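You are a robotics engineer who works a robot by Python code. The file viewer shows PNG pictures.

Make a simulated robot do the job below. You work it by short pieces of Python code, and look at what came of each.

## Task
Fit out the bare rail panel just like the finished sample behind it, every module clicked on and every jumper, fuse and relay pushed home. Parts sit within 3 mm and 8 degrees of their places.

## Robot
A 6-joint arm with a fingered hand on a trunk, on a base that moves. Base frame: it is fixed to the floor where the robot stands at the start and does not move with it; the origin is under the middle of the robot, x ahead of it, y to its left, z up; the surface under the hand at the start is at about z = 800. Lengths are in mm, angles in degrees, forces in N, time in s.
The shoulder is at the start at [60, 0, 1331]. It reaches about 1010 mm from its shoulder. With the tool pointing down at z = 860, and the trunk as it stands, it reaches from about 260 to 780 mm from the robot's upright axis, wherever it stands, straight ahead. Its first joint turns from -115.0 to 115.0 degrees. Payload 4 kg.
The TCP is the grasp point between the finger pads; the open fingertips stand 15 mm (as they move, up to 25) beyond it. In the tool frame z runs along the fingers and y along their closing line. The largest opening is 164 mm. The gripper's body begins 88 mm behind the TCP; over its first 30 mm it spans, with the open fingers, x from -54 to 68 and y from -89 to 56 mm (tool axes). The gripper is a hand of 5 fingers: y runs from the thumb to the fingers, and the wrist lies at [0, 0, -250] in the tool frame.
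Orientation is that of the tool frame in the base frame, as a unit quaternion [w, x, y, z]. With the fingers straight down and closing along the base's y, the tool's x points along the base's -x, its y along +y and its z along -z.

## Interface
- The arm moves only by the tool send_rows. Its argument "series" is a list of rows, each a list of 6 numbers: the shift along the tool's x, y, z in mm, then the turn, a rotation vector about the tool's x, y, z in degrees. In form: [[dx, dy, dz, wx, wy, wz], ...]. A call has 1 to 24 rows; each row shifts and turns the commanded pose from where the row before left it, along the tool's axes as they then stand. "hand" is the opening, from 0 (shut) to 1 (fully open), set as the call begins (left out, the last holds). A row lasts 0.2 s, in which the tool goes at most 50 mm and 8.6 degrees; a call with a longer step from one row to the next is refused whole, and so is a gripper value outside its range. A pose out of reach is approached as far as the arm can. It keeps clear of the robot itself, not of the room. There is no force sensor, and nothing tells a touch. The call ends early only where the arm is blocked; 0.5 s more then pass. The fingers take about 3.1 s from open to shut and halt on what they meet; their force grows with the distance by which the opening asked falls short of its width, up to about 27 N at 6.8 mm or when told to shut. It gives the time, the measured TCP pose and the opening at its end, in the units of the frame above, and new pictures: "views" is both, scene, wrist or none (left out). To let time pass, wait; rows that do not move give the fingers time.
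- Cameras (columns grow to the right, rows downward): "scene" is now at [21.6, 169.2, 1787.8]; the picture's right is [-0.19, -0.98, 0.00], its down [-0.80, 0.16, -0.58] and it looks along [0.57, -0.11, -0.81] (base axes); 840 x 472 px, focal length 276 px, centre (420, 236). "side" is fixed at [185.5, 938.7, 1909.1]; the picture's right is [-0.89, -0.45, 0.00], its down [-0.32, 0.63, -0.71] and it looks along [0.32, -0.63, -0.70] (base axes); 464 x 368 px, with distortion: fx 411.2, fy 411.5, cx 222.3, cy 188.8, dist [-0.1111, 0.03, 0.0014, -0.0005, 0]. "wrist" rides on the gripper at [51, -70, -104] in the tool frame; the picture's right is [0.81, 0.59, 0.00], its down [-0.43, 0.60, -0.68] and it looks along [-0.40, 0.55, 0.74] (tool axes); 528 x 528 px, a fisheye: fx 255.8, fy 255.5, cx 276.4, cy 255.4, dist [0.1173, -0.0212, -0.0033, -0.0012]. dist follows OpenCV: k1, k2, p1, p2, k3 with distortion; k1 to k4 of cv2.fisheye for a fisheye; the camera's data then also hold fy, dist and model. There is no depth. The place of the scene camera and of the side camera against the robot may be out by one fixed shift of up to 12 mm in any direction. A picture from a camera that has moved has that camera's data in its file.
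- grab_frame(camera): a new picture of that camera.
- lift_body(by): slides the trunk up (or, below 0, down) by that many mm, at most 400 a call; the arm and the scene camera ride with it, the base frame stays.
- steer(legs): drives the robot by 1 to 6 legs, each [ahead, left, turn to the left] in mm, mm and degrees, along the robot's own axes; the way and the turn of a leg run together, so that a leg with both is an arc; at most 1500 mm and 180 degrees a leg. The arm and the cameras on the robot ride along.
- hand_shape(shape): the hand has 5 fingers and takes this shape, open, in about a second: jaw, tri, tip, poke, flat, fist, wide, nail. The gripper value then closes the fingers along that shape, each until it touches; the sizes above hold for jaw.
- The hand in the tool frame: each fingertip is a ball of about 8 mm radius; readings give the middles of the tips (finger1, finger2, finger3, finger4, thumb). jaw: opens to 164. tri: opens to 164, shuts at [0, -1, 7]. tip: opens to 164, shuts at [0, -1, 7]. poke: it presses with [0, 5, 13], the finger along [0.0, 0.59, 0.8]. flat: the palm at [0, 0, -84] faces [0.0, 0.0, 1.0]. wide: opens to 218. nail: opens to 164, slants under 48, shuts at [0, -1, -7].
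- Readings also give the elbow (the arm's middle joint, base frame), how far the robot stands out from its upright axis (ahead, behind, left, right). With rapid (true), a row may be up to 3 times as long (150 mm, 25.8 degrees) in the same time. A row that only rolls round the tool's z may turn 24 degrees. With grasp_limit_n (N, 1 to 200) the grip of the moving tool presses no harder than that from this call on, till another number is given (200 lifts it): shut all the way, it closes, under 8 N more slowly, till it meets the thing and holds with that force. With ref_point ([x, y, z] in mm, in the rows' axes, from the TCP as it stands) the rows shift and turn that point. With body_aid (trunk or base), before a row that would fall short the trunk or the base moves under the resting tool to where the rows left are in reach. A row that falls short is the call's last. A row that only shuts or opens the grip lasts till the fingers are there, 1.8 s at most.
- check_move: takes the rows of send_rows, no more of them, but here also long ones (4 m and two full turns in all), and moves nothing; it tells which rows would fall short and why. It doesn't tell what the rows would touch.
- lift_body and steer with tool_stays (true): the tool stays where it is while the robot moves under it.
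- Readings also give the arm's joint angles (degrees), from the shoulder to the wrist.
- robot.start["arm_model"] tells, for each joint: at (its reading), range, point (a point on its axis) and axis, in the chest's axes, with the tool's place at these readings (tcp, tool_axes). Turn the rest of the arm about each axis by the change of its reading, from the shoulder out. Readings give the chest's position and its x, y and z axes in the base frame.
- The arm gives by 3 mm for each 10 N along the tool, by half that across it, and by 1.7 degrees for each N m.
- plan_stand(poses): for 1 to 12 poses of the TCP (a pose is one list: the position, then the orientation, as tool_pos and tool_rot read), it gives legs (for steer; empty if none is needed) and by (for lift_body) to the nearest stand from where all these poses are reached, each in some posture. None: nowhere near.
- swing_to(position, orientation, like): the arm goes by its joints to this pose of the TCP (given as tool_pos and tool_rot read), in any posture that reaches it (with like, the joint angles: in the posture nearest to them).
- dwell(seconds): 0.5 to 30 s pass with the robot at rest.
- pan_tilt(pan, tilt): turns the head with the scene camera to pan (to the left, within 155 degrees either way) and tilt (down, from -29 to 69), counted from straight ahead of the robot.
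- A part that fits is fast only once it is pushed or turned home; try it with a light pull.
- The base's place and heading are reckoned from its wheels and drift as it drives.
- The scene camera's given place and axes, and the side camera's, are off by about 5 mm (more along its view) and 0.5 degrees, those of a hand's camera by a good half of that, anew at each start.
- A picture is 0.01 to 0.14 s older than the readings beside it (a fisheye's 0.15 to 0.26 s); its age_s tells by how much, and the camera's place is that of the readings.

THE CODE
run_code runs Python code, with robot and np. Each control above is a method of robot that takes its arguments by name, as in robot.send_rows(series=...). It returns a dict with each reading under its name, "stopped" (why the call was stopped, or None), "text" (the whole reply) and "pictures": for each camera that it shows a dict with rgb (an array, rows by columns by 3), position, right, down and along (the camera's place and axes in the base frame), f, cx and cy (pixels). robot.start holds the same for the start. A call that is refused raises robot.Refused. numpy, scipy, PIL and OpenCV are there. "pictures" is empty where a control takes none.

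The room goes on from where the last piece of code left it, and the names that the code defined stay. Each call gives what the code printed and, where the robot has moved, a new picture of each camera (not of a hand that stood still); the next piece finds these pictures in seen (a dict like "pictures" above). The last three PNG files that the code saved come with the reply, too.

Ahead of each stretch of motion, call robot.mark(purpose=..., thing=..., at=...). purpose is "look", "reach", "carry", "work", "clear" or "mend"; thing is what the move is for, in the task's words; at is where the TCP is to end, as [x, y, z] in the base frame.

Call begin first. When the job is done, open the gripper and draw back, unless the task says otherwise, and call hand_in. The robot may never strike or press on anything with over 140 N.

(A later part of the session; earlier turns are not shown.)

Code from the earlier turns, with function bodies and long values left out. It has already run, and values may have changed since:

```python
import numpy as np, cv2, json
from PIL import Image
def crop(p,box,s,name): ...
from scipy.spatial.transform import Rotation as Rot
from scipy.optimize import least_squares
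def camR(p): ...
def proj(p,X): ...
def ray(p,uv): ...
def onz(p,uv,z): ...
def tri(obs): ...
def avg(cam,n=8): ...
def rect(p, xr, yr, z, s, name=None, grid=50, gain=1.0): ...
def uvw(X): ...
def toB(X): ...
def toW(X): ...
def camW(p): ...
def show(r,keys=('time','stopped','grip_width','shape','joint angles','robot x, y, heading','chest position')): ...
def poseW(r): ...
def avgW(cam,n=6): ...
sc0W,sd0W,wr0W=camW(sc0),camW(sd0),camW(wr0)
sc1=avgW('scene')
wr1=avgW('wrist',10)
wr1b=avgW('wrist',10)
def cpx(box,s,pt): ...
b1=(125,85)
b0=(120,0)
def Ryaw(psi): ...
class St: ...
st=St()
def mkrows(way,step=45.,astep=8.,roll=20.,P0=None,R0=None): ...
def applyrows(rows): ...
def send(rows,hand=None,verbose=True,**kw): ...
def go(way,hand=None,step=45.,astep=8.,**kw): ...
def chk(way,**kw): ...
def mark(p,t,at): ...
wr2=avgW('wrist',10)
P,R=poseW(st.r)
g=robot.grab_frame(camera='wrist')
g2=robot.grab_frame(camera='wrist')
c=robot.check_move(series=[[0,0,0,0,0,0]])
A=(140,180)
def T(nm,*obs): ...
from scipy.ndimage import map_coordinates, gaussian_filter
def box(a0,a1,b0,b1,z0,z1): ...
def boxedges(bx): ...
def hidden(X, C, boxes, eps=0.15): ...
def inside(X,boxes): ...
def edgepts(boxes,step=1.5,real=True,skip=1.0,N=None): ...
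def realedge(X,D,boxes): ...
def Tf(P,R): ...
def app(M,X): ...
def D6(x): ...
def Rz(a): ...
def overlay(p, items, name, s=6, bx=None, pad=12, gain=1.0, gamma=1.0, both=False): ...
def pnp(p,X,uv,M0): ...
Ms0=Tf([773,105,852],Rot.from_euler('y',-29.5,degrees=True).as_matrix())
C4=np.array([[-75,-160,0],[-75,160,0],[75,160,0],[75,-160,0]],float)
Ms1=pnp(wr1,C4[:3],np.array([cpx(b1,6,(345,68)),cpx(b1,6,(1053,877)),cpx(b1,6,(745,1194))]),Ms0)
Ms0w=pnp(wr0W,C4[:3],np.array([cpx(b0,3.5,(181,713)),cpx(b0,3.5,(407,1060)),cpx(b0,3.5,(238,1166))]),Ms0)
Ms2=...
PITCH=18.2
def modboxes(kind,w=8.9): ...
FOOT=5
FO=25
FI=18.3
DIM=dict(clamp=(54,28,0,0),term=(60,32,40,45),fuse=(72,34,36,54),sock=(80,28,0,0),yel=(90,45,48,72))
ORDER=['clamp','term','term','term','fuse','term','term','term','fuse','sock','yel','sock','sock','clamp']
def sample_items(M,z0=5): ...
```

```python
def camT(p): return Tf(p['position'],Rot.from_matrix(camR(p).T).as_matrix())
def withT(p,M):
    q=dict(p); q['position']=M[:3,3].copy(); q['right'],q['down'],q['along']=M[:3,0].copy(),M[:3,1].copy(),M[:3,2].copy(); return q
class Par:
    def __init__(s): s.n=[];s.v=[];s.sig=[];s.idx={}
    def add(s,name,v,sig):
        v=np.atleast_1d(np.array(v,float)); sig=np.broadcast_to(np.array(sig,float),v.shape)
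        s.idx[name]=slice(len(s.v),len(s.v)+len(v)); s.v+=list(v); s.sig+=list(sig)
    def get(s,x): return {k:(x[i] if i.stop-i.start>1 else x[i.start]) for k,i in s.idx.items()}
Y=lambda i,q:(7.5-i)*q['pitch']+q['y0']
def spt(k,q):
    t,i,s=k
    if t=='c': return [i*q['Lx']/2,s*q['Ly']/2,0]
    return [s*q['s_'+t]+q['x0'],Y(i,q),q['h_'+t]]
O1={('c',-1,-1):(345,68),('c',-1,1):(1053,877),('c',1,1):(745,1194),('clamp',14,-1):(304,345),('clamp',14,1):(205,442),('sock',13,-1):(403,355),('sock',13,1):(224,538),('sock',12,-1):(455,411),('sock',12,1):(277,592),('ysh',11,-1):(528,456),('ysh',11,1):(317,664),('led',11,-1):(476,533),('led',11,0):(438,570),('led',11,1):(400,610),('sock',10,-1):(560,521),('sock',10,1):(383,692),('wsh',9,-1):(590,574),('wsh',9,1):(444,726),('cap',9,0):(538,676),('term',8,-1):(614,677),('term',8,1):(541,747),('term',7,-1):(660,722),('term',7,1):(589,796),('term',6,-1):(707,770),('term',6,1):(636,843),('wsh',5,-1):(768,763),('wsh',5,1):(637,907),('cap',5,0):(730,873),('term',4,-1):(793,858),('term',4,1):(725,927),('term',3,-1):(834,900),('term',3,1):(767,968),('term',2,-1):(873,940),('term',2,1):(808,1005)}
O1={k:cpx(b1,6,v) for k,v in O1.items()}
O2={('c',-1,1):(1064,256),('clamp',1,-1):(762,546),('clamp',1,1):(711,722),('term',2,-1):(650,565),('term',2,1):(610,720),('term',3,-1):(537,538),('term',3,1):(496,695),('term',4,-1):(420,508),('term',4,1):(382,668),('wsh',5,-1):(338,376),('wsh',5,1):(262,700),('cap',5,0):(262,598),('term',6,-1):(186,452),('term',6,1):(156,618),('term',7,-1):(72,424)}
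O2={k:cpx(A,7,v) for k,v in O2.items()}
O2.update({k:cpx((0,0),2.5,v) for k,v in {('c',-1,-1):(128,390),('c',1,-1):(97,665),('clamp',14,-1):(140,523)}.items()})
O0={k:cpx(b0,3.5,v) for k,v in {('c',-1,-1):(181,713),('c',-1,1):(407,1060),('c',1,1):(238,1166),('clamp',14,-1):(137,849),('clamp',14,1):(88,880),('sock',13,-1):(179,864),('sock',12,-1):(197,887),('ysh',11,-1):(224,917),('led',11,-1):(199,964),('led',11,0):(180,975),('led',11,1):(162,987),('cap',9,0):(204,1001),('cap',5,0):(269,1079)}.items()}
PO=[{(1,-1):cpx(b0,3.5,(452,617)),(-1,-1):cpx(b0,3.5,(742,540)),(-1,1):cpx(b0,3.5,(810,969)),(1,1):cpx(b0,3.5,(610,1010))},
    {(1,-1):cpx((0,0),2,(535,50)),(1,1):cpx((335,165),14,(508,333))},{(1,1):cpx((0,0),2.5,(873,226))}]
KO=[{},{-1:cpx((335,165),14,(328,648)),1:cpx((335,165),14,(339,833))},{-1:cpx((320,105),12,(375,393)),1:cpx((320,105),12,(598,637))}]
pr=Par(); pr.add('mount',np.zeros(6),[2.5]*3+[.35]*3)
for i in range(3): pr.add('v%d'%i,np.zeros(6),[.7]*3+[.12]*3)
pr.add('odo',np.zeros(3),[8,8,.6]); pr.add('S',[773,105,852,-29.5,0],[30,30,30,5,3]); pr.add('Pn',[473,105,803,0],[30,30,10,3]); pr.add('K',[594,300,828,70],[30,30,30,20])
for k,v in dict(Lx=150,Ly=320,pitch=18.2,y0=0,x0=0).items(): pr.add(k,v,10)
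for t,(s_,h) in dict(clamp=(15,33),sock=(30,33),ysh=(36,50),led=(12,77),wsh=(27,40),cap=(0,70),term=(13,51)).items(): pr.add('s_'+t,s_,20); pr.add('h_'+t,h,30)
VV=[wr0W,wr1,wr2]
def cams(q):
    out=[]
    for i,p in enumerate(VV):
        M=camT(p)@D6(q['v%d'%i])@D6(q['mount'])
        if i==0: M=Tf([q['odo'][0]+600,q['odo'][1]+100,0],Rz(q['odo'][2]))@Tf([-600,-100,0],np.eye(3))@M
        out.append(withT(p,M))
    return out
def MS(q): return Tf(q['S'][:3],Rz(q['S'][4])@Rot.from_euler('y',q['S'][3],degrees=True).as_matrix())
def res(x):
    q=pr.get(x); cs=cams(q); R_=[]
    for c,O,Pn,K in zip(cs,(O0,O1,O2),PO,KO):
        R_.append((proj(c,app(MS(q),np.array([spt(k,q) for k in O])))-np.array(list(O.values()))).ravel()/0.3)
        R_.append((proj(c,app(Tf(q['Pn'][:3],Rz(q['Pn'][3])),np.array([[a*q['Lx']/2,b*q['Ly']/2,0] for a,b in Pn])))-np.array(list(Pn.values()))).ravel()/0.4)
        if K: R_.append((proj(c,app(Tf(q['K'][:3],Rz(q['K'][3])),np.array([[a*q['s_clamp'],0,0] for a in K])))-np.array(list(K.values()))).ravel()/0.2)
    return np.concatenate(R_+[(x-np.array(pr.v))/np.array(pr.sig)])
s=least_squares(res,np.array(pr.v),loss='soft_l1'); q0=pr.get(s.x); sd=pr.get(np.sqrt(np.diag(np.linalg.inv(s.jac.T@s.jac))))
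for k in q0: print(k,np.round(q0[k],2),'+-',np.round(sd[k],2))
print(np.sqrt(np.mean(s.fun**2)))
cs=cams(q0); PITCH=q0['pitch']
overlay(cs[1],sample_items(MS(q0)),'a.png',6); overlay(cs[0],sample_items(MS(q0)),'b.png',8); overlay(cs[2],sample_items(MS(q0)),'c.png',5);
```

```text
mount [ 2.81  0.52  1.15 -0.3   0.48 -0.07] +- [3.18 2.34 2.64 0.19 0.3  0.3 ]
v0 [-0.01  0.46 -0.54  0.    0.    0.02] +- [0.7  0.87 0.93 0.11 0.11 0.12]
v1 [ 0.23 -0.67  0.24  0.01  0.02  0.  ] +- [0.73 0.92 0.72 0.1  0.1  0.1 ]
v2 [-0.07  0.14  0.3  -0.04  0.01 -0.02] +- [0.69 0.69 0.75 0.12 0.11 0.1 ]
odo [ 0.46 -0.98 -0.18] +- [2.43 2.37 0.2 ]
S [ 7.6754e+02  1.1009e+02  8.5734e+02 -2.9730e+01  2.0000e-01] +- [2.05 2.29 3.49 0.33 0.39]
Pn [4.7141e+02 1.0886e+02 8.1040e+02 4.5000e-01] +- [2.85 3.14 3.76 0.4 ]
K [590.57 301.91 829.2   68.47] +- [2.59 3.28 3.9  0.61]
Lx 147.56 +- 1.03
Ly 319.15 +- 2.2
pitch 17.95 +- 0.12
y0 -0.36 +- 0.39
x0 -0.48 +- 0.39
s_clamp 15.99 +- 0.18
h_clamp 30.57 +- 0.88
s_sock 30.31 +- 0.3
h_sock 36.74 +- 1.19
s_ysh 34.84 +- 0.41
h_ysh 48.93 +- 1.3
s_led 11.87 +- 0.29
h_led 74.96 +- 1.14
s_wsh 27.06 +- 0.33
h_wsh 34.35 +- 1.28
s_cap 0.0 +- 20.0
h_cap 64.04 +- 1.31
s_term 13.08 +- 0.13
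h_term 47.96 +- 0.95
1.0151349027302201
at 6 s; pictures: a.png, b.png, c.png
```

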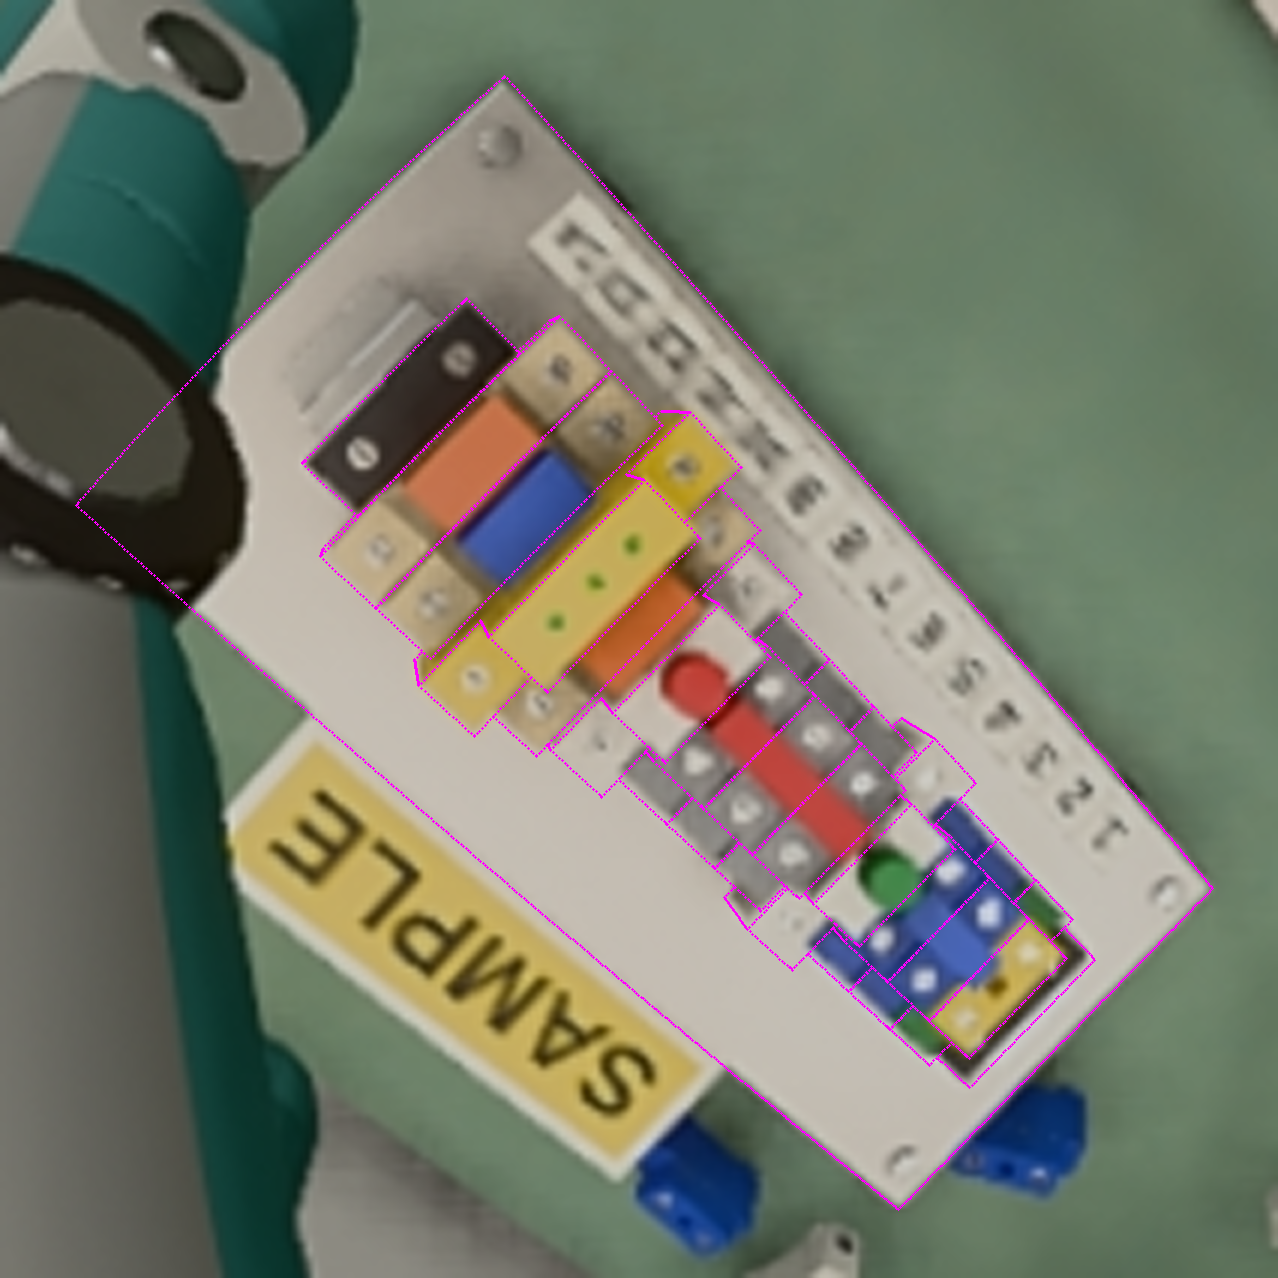

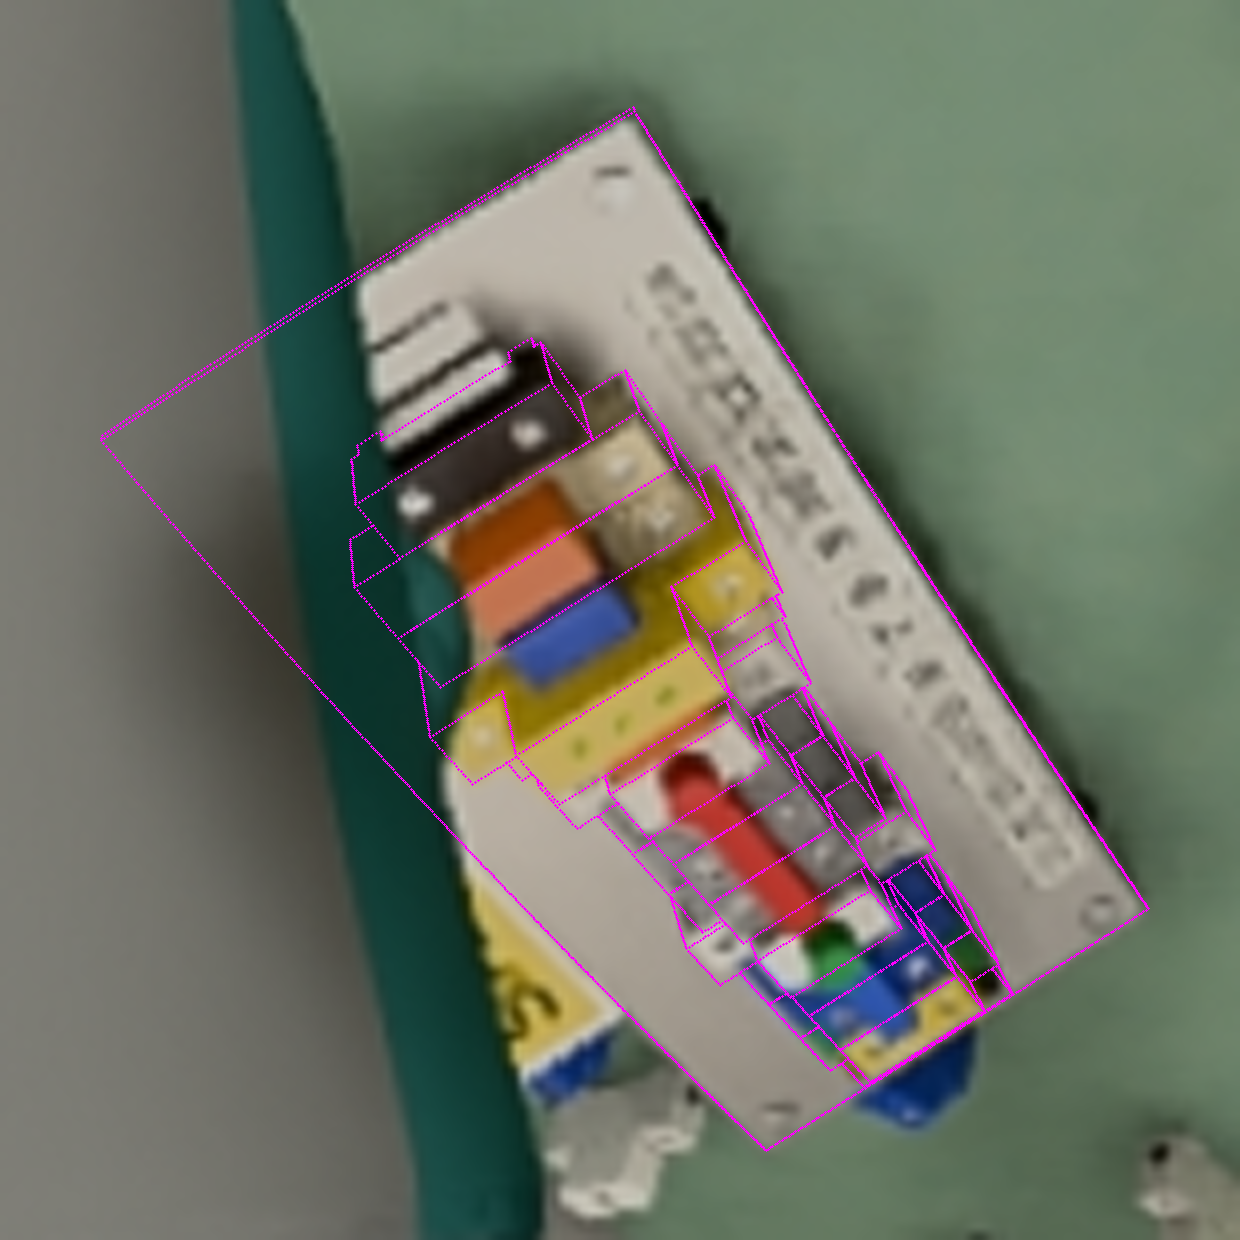

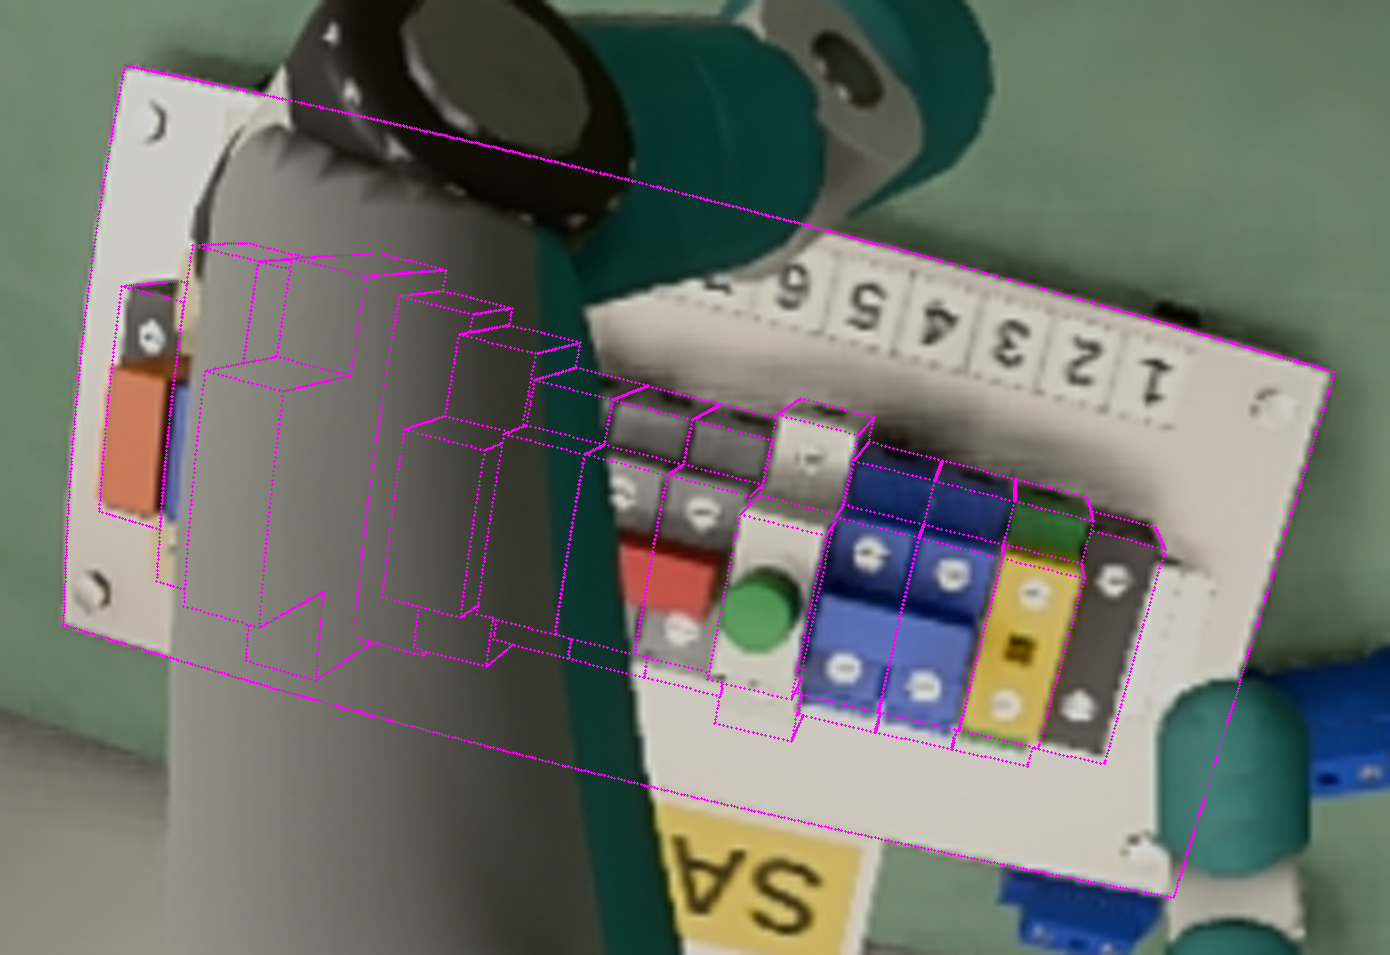

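```python
# nominal mount from the three views
def toolT(r): return Tf(*poseW(r))
S0=robot.start; Tt0=toolT(S0); print(np.round(np.linalg.inv(Tt0)@camT(wr0W),4))
print(np.round(np.linalg.inv(toolT(st.r))@camT(wr2),4))
az=np.radians(-54); e_r=np.array([np.cos(az),np.sin(az),0])
rt=np.array([-np.sin(az),np.cos(az),0]); al=-e_r*np.sin(np.radians(42.55))+np.array([0,0,np.cos(np.radians(42.55))])
MOUNT0=Tf([51,-70,-104],np.array([rt,np.cross(al,rt),al]).T); print(np.round(MOUNT0,4))
ct=withT(wr2,MOUNT0@D6(q0['mount']))
def onplane(p,uv,n,d):
    r_=ray(p,uv); n=np.array(n,float); return p['position']+r_*(d-n@p['position'])/(n@r_)
for nm,px in dict(pip=(310,390),dip=(487,387),base=(300,930)).items(): print('thumb half',nm,np.round(onplane(ct,cpx((0,0),2.5,px),[1,0,0],10),1))
for nm,px in dict(pip=(222,298),dip=(262,181)).items(): print('thumb open',nm,np.round(onplane(ct,cpx((0,0),2,px),[1,0,0],10),1))
a=np.radians(-18); nn=[np.sin(a),-np.cos(a),0]
for nm,px in dict(pip=(1146,336),dip=(1160,133),base=(1030,960)).items():
    X=onplane(ct,cpx((0,0),2.5,px),nn,10); print('f1',nm,np.round(X,1),np.round(X[0]*np.cos(a)+X[1]*np.sin(a),1))
im=cv2.resize(wr2['rgb'],None,fx=2.5,fy=2.5,interpolation=cv2.INTER_CUBIC)
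for t in st.r['fingertips']:
    t=np.array(t); d=t-ct['position']; d/=np.linalg.norm(d); e1=np.cross(d,[0,0,1]); e1/=np.linalg.norm(e1); e2=np.cross(d,e1)
    for an in np.linspace(0,6.28,50):
        u=proj(ct,t+8*(np.cos(an)*e1+np.sin(an)*e2)); cv2.circle(im,(int((u[0]+.5)*2.5),int((u[1]+.5)*2.5)),1,(255,0,255),-1)
Image.fromarray(im).save('a.png'); crop(seen['side'],(190,80,270,180),10,'b.png'); crop(seen['scene'],(460,220,540,320),10,'c.png')
```

```text
[[ 8.080000e-01 -4.341000e-01 -3.984000e-01  4.994050e+01]
 [ 5.892000e-01  5.941000e-01  5.476000e-01 -7.030810e+01]
 [-1.000000e-03 -6.772000e-01  7.358000e-01 -1.038595e+02]
 [ 0.000000e+00  0.000000e+00  0.000000e+00  1.000000e+00]]
[[ 8.07400e-01 -4.33600e-01 -4.00100e-01  5.23104e+01]
 [ 5.90000e-01  5.95100e-01  5.45600e-01 -6.99024e+01]
 [ 1.50000e-03 -6.76600e-01  7.36300e-01 -1.04898e+02]
 [ 0.00000e+00  0.00000e+00  0.00000e+00  1.00000e+00]]
[[   0.809    -0.433    -0.3975   51.    ]
 [   0.5878    0.596     0.5471  -70.    ]
 [   0.       -0.6762    0.7367 -104.    ]
 [   0.        0.        0.        1.    ]]
thumb half pip [ 10.  -73.2 -44.8]
thumb half dip [ 10.  -58.  -14.7]
thumb half base [ 10.  -51.2 -90. ]
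thumb open pip [ 10.  -76.5 -46.4]
thumb open dip [ 10.  -89.  -15.9]
f1 pip [ 77.2 -35.6 -53.7] 84.4
f1 dip [ 99.1 -42.7 -28.9] 107.4
f1 base [ 47.6 -26.  -92.2] 53.4
at 6 s; pictures: a.png, b.png, c.png
```

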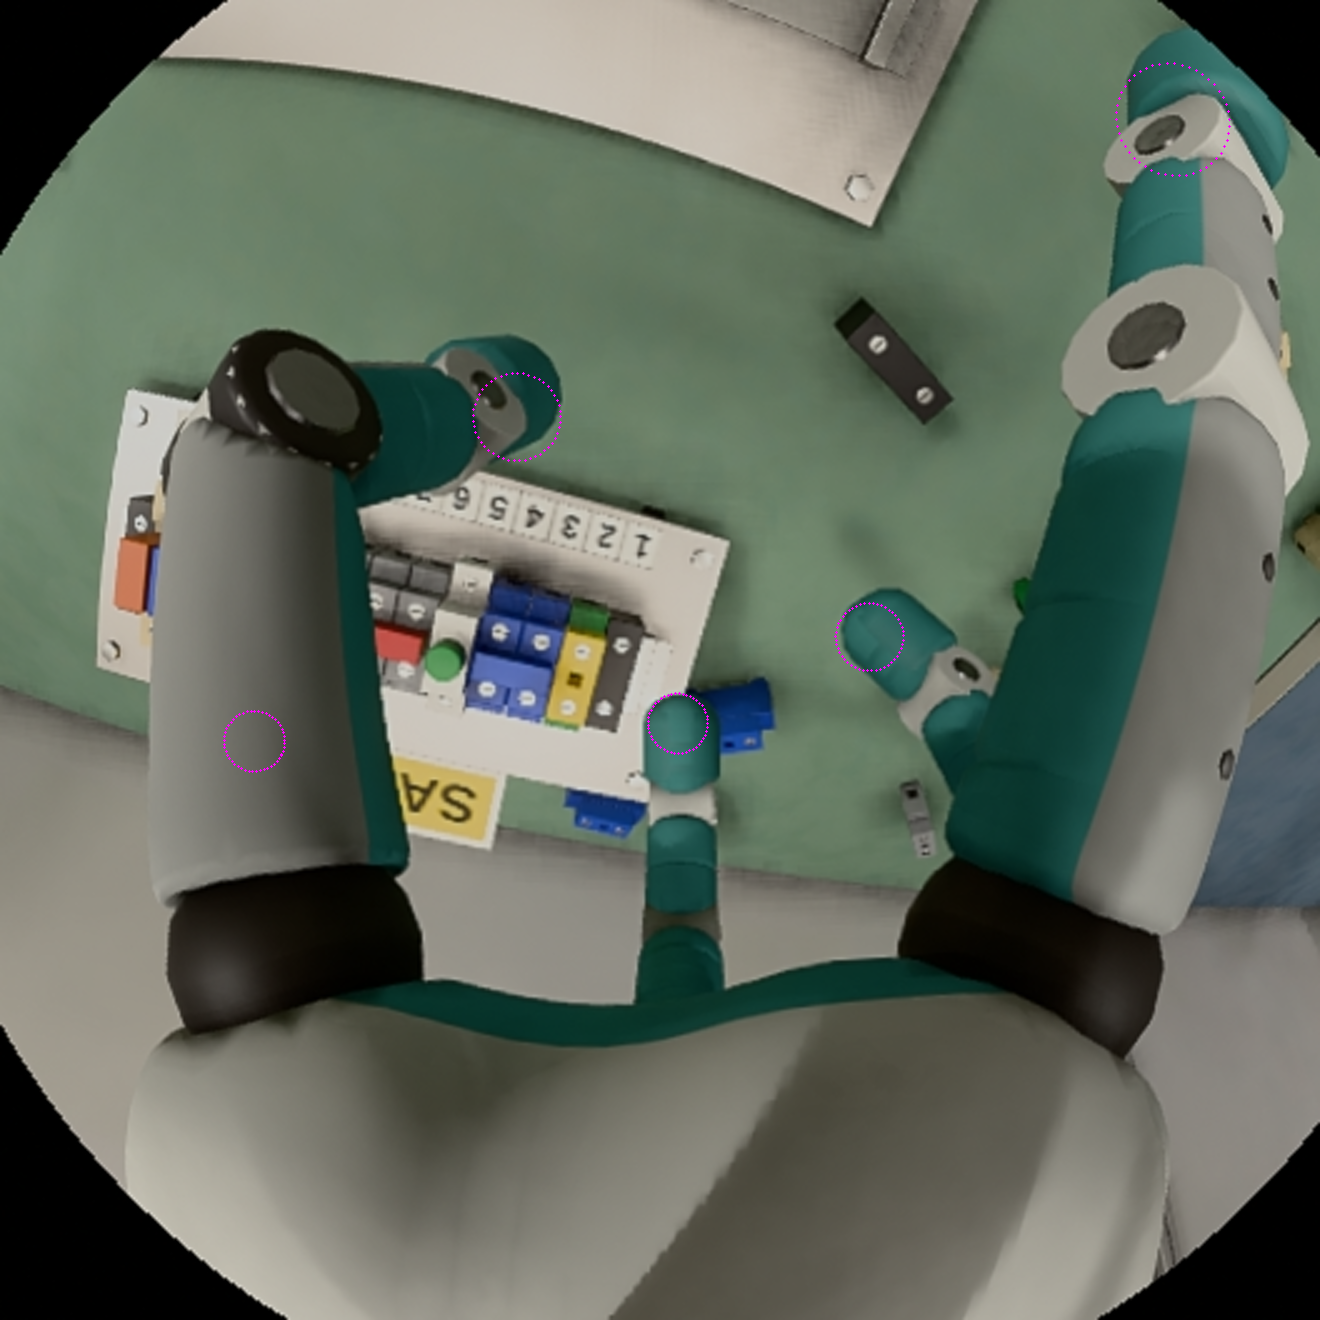

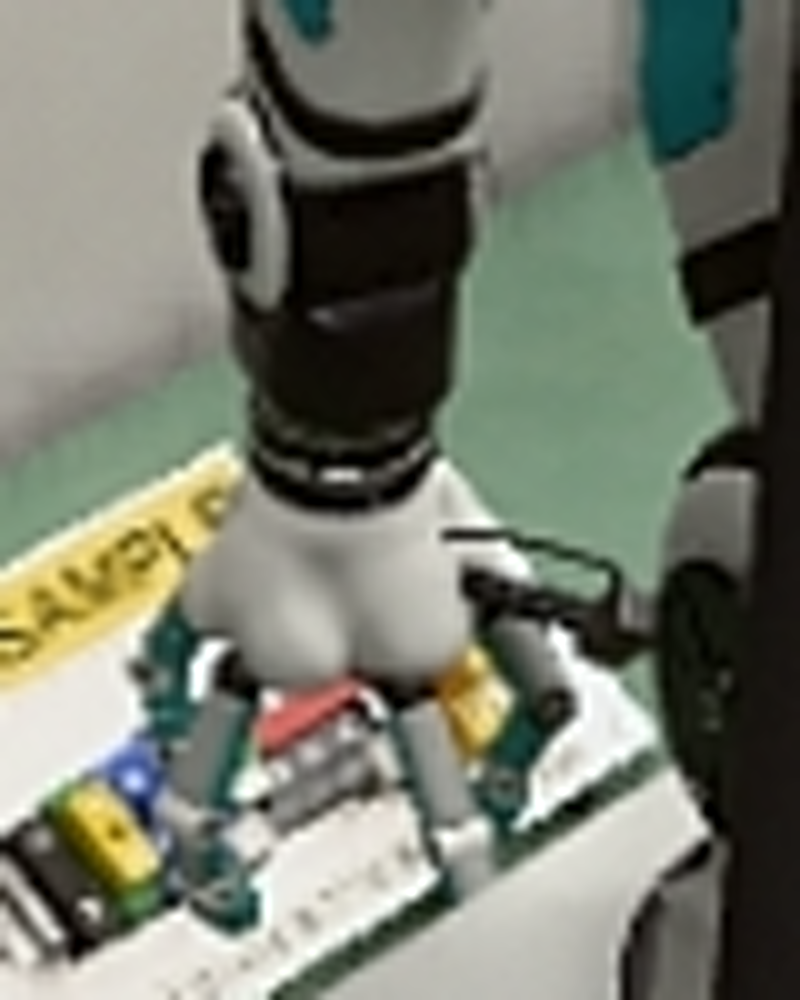

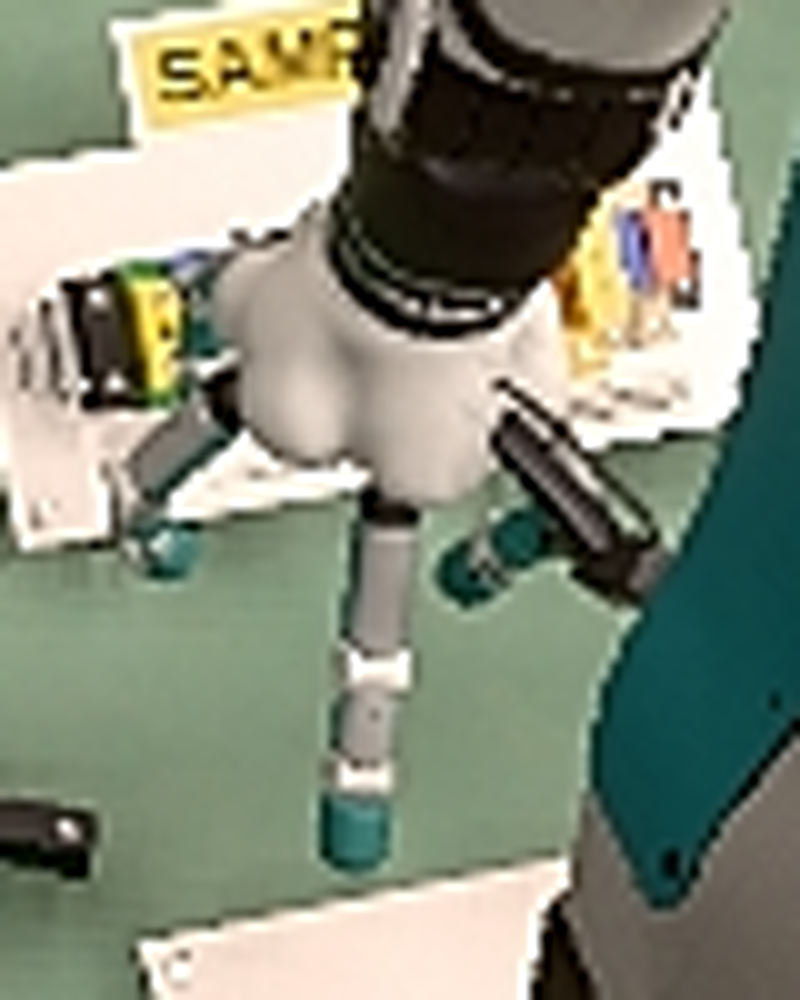

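```python
from scipy.spatial import cKDTree
FANG=np.radians([-18,54,126,198,270])
def tips_for(r): return np.array([[118*np.cos(FANG[0]),118*np.sin(FANG[0]),-11.3],[r*np.cos(FANG[1]),r*np.sin(FANG[1]),6.5],[r*np.cos(FANG[2]),r*np.sin(FANG[2]),6.5],[118*np.cos(FANG[3]),118*np.sin(FANG[3]),-11.3],[0,-r,6.5]])
def hand_spheres(tips,vis=False):
    S_=[];Rr=[];F=[]
    for i,t in enumerate(np.array(tips,float)):
        e=np.array([np.cos(FANG[i]),np.sin(FANG[i]),0]); r=t@e; z=t[2]
        if r>100: dip=(107,-29); pip=(84,-54)
        else:
            dip=(np.interp(r,[8,30,48,90],[24,44,58,89]),z-np.interp(r,[8,48,90],[17.5,21.3,23.3])); pip=(np.interp(r,[8,30,48,70,90],[52,66,73,77,76.5]),np.interp(r,[8,48,90],[-34,-44.8,-46.4]))
        pts=[(r,z,8.),(*dip,8.5),(*pip,10.),(48,-92,11.)]
        for a,b in zip(pts[:-1],pts[1:]):
            for s_ in np.linspace(0,1,9)[:-1]:
                c=np.array(a)*(1-s_)+np.array(b)*s_; S_.append(e*c[0]+[0,0,c[1]]); Rr.append(c[2]+(2.5 if vis else 0)); F.append(i)
    for i in range(5): S_.append(np.array([np.cos(FANG[i])*35,np.sin(FANG[i])*35,-110])); Rr.append(27.); F.append(5)
    S_.append(np.array([0,0,-118.])); Rr.append(35.); F.append(5)
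    if not vis: S_.append(np.array([56,-77,-114.])); Rr.append(25.); F.append(6)
    return np.array(S_),np.array(Rr),np.array(F)
def hand_hides(p,Xw):
    if 'Tt' not in p: return np.zeros(len(Xw),bool)
    S_,Rr,_=hand_spheres(p['tips'],True); Tt=camT(p)@np.linalg.inv(MOUNT0@D6(CAL['mount'])); S_=app(Tt,S_)-p['position']
    d=Xw-p['position']; L=np.linalg.norm(d,axis=1); d=d/L[:,None]; t=d@S_.T
    dist2=(S_**2).sum(1)[None]-t**2
    return ((dist2<Rr[None]**2)&(t>0)&(t<L[:,None]+4)).any(1)
CAL=dict(mount=q0['mount'].copy())
def prep(p):
    if 'g' not in p: p['g']=gaussian_filter(255*(p['rgb']/255.)**0.8,(0.4,0.4,0))
def search(p,uv,nrm,rng,thr):
    prep(p); ts=np.arange(-rng-1,rng+1.01,0.25); tg=np.stack([-nrm[:,1],nrm[:,0]],1); acc=0
    for o in(-1,0,1):
        Q=uv[:,None]+ts[None,:,None]*nrm[:,None]+o*tg[:,None]
        acc=acc+cv2.remap(p['g'].astype(np.float32),Q[...,0].astype(np.float32),Q[...,1].astype(np.float32),cv2.INTER_CUBIC,borderMode=cv2.BORDER_REPLICATE)/3
    G=np.linalg.norm(acc[:,4:]-acc[:,:-4],axis=2); tt=ts[2:-2]
    pk=(G[:,1:-1]>=G[:,:-2])&(G[:,1:-1]>G[:,2:])
    sc=np.where(pk,np.minimum(G[:,1:-1],6*thr)**0.7*np.exp(-tt[None,1:-1]**2/(2*(rng*0.7)**2)),0); j=sc.argmax(1)+1; ii=np.arange(len(uv))
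    a,b,c=G[ii,j-1],G[ii,j],G[ii,j+1]; off=np.clip(0.5*(a-c)/np.minimum(a-2*b+c,-1e-6),-1,1)*0.25
    w=np.where(sc.max(1)>0,np.clip((b-thr)/(2*thr),0,1),0)
    return tt[j]+off,w
def corr(p,items,rng,thr,step,occ=()):
    out=[];H,W=p['rgb'].shape[:2]
    for k,it in enumerate(items):
        M,B=it[0],it[1]; dist=np.linalg.norm(M[:3,3]-p['position'])
        X,D,ns=edgepts(B,max(step*dist/p['f'],0.8)); eid=np.repeat(np.arange(len(ns)),ns)
        ok=realedge(X,D,B); Xw=app(M,X)
        for it2 in list(items)+list(occ):
            Mi=np.linalg.inv(it2[0]); ok&=~hidden(app(Mi,Xw),app(Mi,p['position']),it2[1])
        ok&=~hand_hides(p,Xw)
        uv=proj(p,Xw); tg=proj(p,app(M,X+0.2*D))-uv; ln=np.linalg.norm(tg,axis=1); tg/=np.maximum(ln,1e-9)[:,None]
        ok&=(ln>0.25*0.2*p['f']/np.linalg.norm(Xw-p['position'],axis=1))&(uv[:,0]>rng+2)&(uv[:,0]<W-rng-3)&(uv[:,1]>rng+2)&(uv[:,1]<H-rng-3)&((Xw-p['position'])@p['along']>10)
        if p.get('model')=='fisheye': ok&=np.hypot(uv[:,0]-p['cx'],uv[:,1]-p['cy'])<305
        if len(it)>2 and it[2] is not None: ok&=it[2](X,D)
        idx=np.where(ok)[0]; out.append(dict(k=k,ns=ns,idx=idx,uv=uv[idx],n=np.stack([-tg[idx,1],tg[idx,0]],1),eid=eid[idx]+1000*k))
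    U=np.vstack([o['uv'] for o in out]); Nn=np.vstack([o['n'] for o in out]); E=np.concatenate([o['eid'] for o in out]); amb=np.zeros(len(U),bool)
    if len(U)>1:
        pairs=cKDTree(U).query_pairs(3.0,output_type='ndarray')
        if len(pairs):
            i,j=pairs.T; dn=np.abs(((U[i]-U[j])*Nn[i]).sum(1)); m=(E[i]!=E[j])&(np.abs((Nn[i]*Nn[j]).sum(1))>0.8)&(dn>0.6)&(dn<2.2); amb[i[m]]=True; amb[j[m]]=True
    c=0
    for o in out:
        n=len(o['idx'])
        if n:
            d,w=search(p,o['uv'],o['n'],rng,thr); w=w*np.where(amb[c:c+n],0.3,1); o['t']=o['uv']+d[:,None]*o['n']; o['w']=w
        c+=n
    return [o for o in out if len(o['idx'])]
_EC={}
def epts(B,ns):
    key=(np.asarray(B).tobytes(),tuple(ns))
    if key not in _EC:
        if len(_EC)>3000: _EC.clear()
        _EC[key]=edgepts(B,N=ns)[0]
    return _EC[key]
def efit(pr,scene,rngs=(5,3,2,1.5),thr=4,step=2,sig=0.6,extra=None,x0=None,verbose=True):
    # scene(q) -> list of (cam, items, occluders)
    x=np.array(pr.v) if x0 is None else x0.copy(); pv=np.array(pr.v); ps=np.array(pr.sig)
    for rng in rngs:
        sc=scene(pr.get(x)); CO=[corr(c,it,rng,thr,step,oc) for c,it,oc in sc]; sg=sig*max(1,rng/2)
        def f(x,raw=False):
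            q=pr.get(x); R_=[]
            for (c,it,oc),co in zip(scene(q),CO):
                for o in co:
                    M,B=it[o['k']][:2]; d=((proj(c,app(M,epts(B,o['ns'])[o['idx']]))-o['t'])*o['n']).sum(1)
                    if raw: R_.append(d[o['w']>0.3]); continue
                    R_.append(o['w']*np.sign(d)*np.sqrt(np.log1p((d/(0.7*sg))**2))*0.7)
            if raw: return np.concatenate(R_)
            if extra: R_.append(extra(q))
            return np.concatenate(R_+[(x-pv)/ps])
        s=least_squares(f,x,x_scale=np.minimum(ps,1),max_nfev=12); x=s.x
    d=f(x,True); sd=np.sqrt(np.diag(np.linalg.inv(s.jac.T@s.jac)))
    q=pr.get(x); q['_sd']=pr.get(sd); q['_x']=x; q['_n']=len(d); q['_mad']=float(np.median(np.abs(d))) if len(d) else 9; q['_in']=float(np.mean(np.abs(d)<0.7)) if len(d) else 0
    if verbose: print('fit n=%d median %.2f px, inliers %.2f'%(q['_n'],q['_mad'],q['_in']))
    return q
def pq(q,keys=None):
    for k in (keys or [k for k in q if k[0]!='_']): print('  ',k,np.round(q[k],2),'+-',np.round(q['_sd'][k],2))
FOOT=5.;FO=24.;FI=18.3;WH=8.7
def modboxes(kind,w=None,dim=None,foot=None):
    w=WH if w is None else w; L,H,Lt,Ht=DIM[kind] if dim is None else dim; F,fo,fi=(FOOT,FO,FI) if foot is None else foot
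    B=[box(-L/2,L/2,-w,w,F,H),box(-fo,-fi,-w,w,0,F),box(fi,fo,-w,w,0,F)]
    if kind in('term','fuse','yel'): B.append(box(-Lt/2,Lt/2,-w,w,H,Ht))
    return B
DIM=dict(clamp=(52,27,0,0),term=(58,30,40,45),fuse=(70,31,38,52),sock=(78,33,0,0),yel=(90,45,48,72))
ZT=801.
PARTS=dict(k1=('clamp',591,301,68.5),k2=('clamp',845,583,-57),pe=('term',668,462,-42),b1=('term',815,315,-52),b2=('term',935,268,82),w1=('fuse',755,455,-78),w2=('fuse',958,342,-3),
 g1=('term',682,582,-80),g2=('term',893,508,28),g3=('term',400,378,-47),s1=('sock',537,630,-27),s2=('sock',518,486,53),s3=('sock',815,660,13),y=('yel',937,660,-42))
def Mpart(x,y,a,z=None): return Tf([x,y,ZT if z is None else z],Rz(a))
its=[(Mpart(*v[1:]),modboxes(v[0])) for v in PARTS.values()]
overlay(sc1,its,'a.png',8); overlay(sd0W,its,'b.png',6); overlay(sc0W,its,'c.png',8);
```

```text
at 6 s; pictures: a.png, b.png, c.png
```

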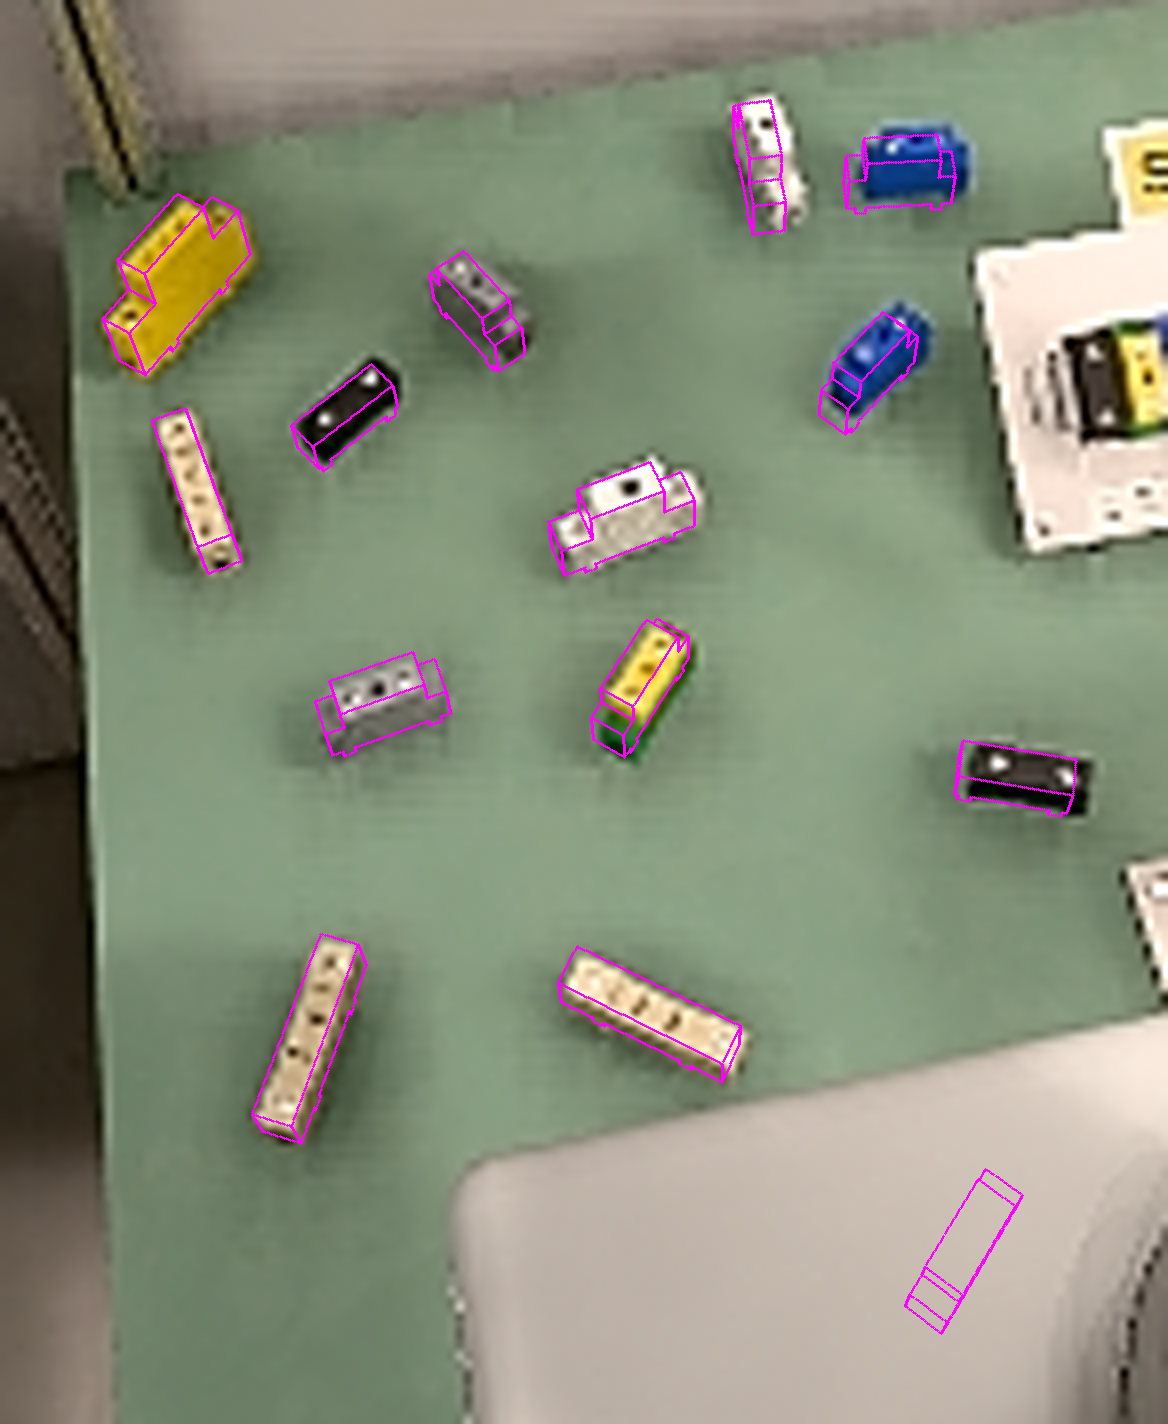

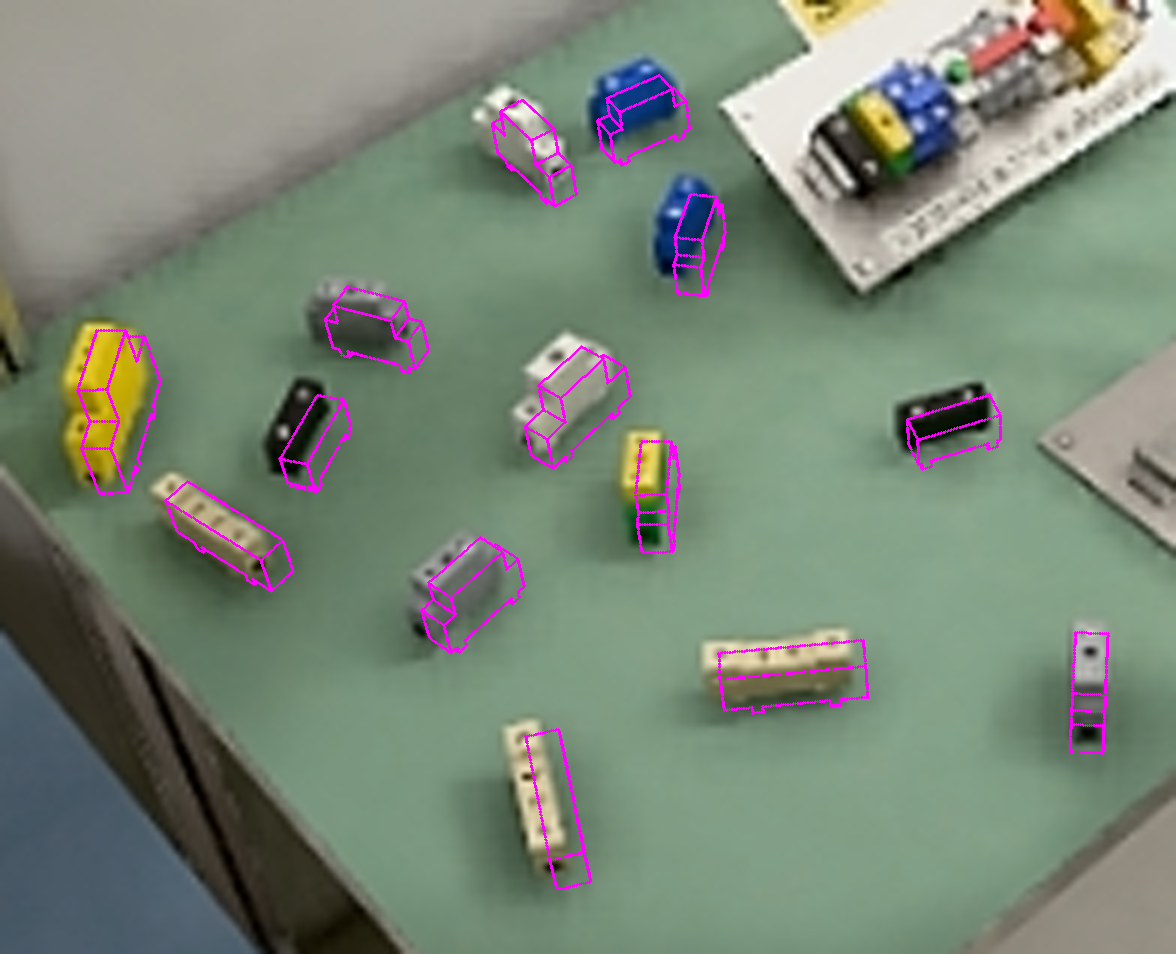

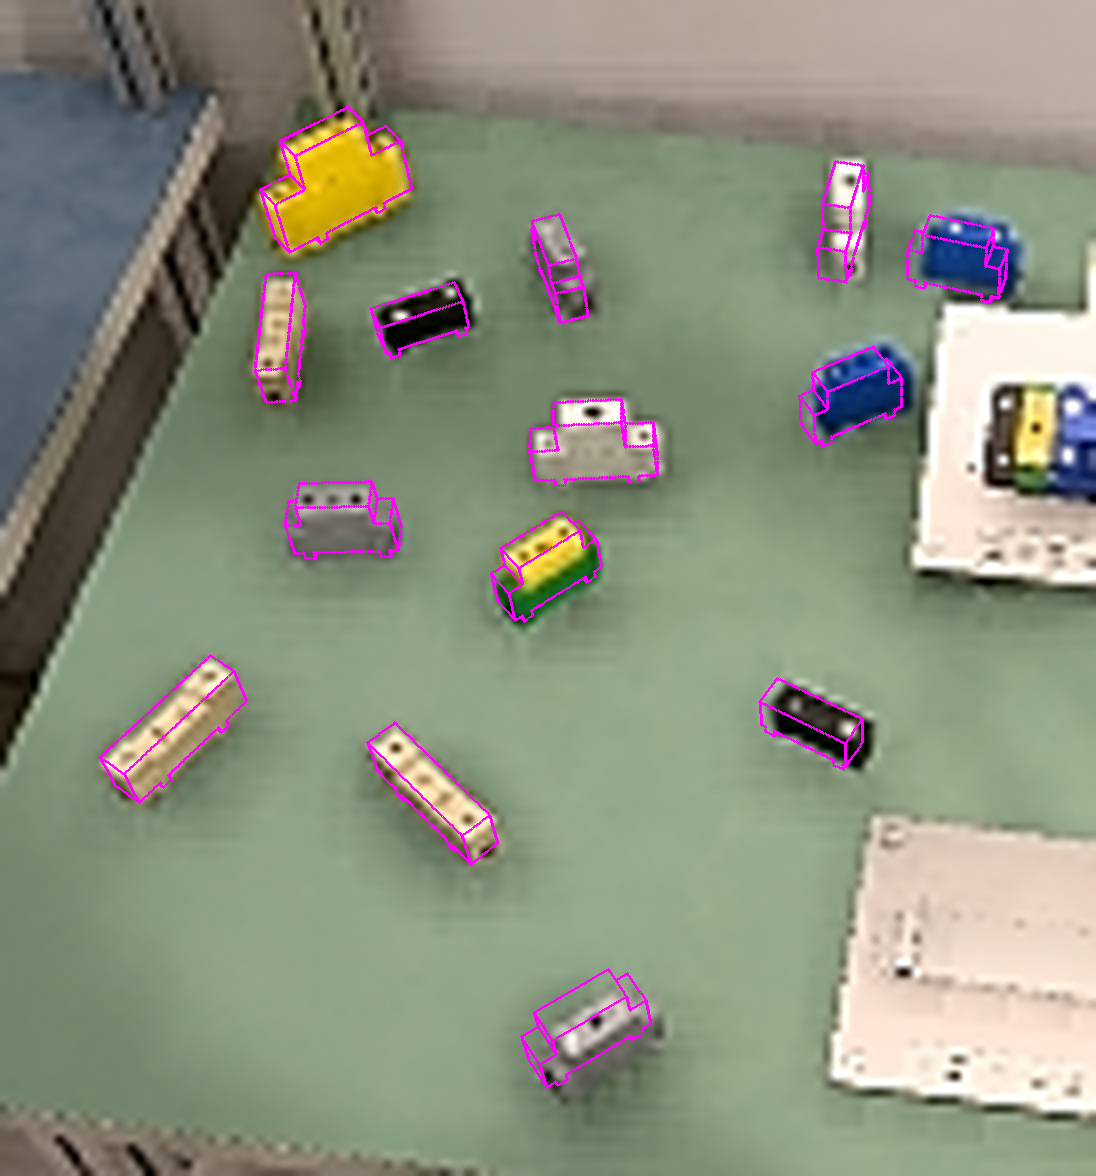

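```python
def Rx(a): return Rot.from_euler('x',a,degrees=True).as_matrix()
def Ry(a): return Rot.from_euler('y',a,degrees=True).as_matrix()
c18,s18=np.cos(np.radians(18)),np.sin(np.radians(18))
def Gframe(r,pair='B'):
    sg=-1 if pair=='B' else 1
    c=np.array([sg*s18,c18,0]); up=np.array([0,0,-1.]); return Tf([sg*0.294*r,-0.0955*r,6.5],np.array([c,np.cross(up,c),up]).T)
def rcontact(L): return (L+16)/1.902
def handfor(r): return float(np.clip((2*r-15.2)/164,0,1))
def grasp_pose(M,L,h,phi,boff=0,pair='B'): return M@Tf([0,boff,h],Rx(-phi))@np.linalg.inv(Gframe(rcontact(L),pair))
def up(T,d): T=T.copy(); T[2,3]+=d; return T
def wp(T,*a): return (T[:3,3],T[:3,:3],*a)
def cmdT(): return Tf(st.P,st.R)
VIEWS=[]
def snap(name,n=8):
    p=avgW('wrist',n); p['Tt']=toolT(st.r); p['Tc']=cmdT(); p['tips']=np.array(st.r['fingertips']); p['name']=name; p['q']=st.r['joint angles']; VIEWS.append(p); return p
wr2['Tt']=toolT(st.r); wr2['Tc']=cmdT(); wr2['tips']=np.array(st.r['fingertips']); wr2['name']='wr2'; VIEWS.append(wr2)
wr1b['Tt']=Tf(*poseW({'tool_pos':[596.5,-153.1,1125.7],'tool_rot':[-0.001,0.171,0.985,0]})); wr1b['tips']=np.array([[108.3,-35.5,-6.2],[53.1,73.7,6.3],[-52.7,72.7,7.7],[-107.2,-34.1,-6.1],[0.1,-90,7.5]])
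wr1['Tt']=wr1b['Tt']; wr1['tips']=np.array(S0['fingertips']); wr0W['Tt']=Tt0; wr0W['tips']=np.array(S0['fingertips'])
Mk=Mpart(*PARTS['k1'][1:]); Tg=grasp_pose(Mk,52,20,4); Th=up(Tg,35)
print(chk([wp(Th),wp(Tg)]))
mark('reach','black end clamp',Tg[:3,3])
r=go([wp(Th)],hand=handfor(rcontact(52)+8),step=30)
v=snap('k1 hover'); print(r['fingertips']); print(np.round(np.linalg.inv(v['Tc'])@camT(v)@np.linalg.inv(MOUNT0),4))
overlay(withT(v,camT(v)@D6(CAL['mount'])),[(Mk,modboxes('clamp'))],'a.png',6,pad=30,gamma=0.7,both=True);
```

```text
would fall short: row 1, 2 (row 1: the arm can't take that pose from this posture; short by 68.0 mm and 14.0 degrees; another posture of the arm reaches the last pose; with body_aid the robot looks for a place from which the rows are in reach)
fingertips at the last pose, as now bent (base frame): [[530.0, 105.0, 830.0], [639.0, 141.0, 817.0], [690.0, 119.0, 821.0], [737.0, 18.0, 845.0], [630.0, 49.0, 820.0]]
t 7.7 cmd [580.3 305.2 861.7] err [ 17.56 -38.85  51.29] rot err [  1.45   1.73 -13.45] grip 73.2 q [14.5, 42.2, 0.0, 135.2, -12.1, 0.6, -75.7] chest z 1330.5
[[113.2, -36.2, -11.3], [25.5, 36.2, 6.3], [-25.4, 36.1, 6.2], [-113.2, -35.6, -11.1], [0.0, -43.9, 6.0]]
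[[ 9.72100e-01 -2.32400e-01  3.29000e-02 -2.29681e+01]
 [ 2.32100e-01  9.72600e-01  1.32000e-02 -3.89581e+01]
 [-3.50000e-02 -5.20000e-03  9.99400e-01 -4.98425e+01]
 [ 0.00000e+00  0.00000e+00  0.00000e+00  1.00000e+00]]
at 8 s; pictures: scene, wrist, side, a.png
```

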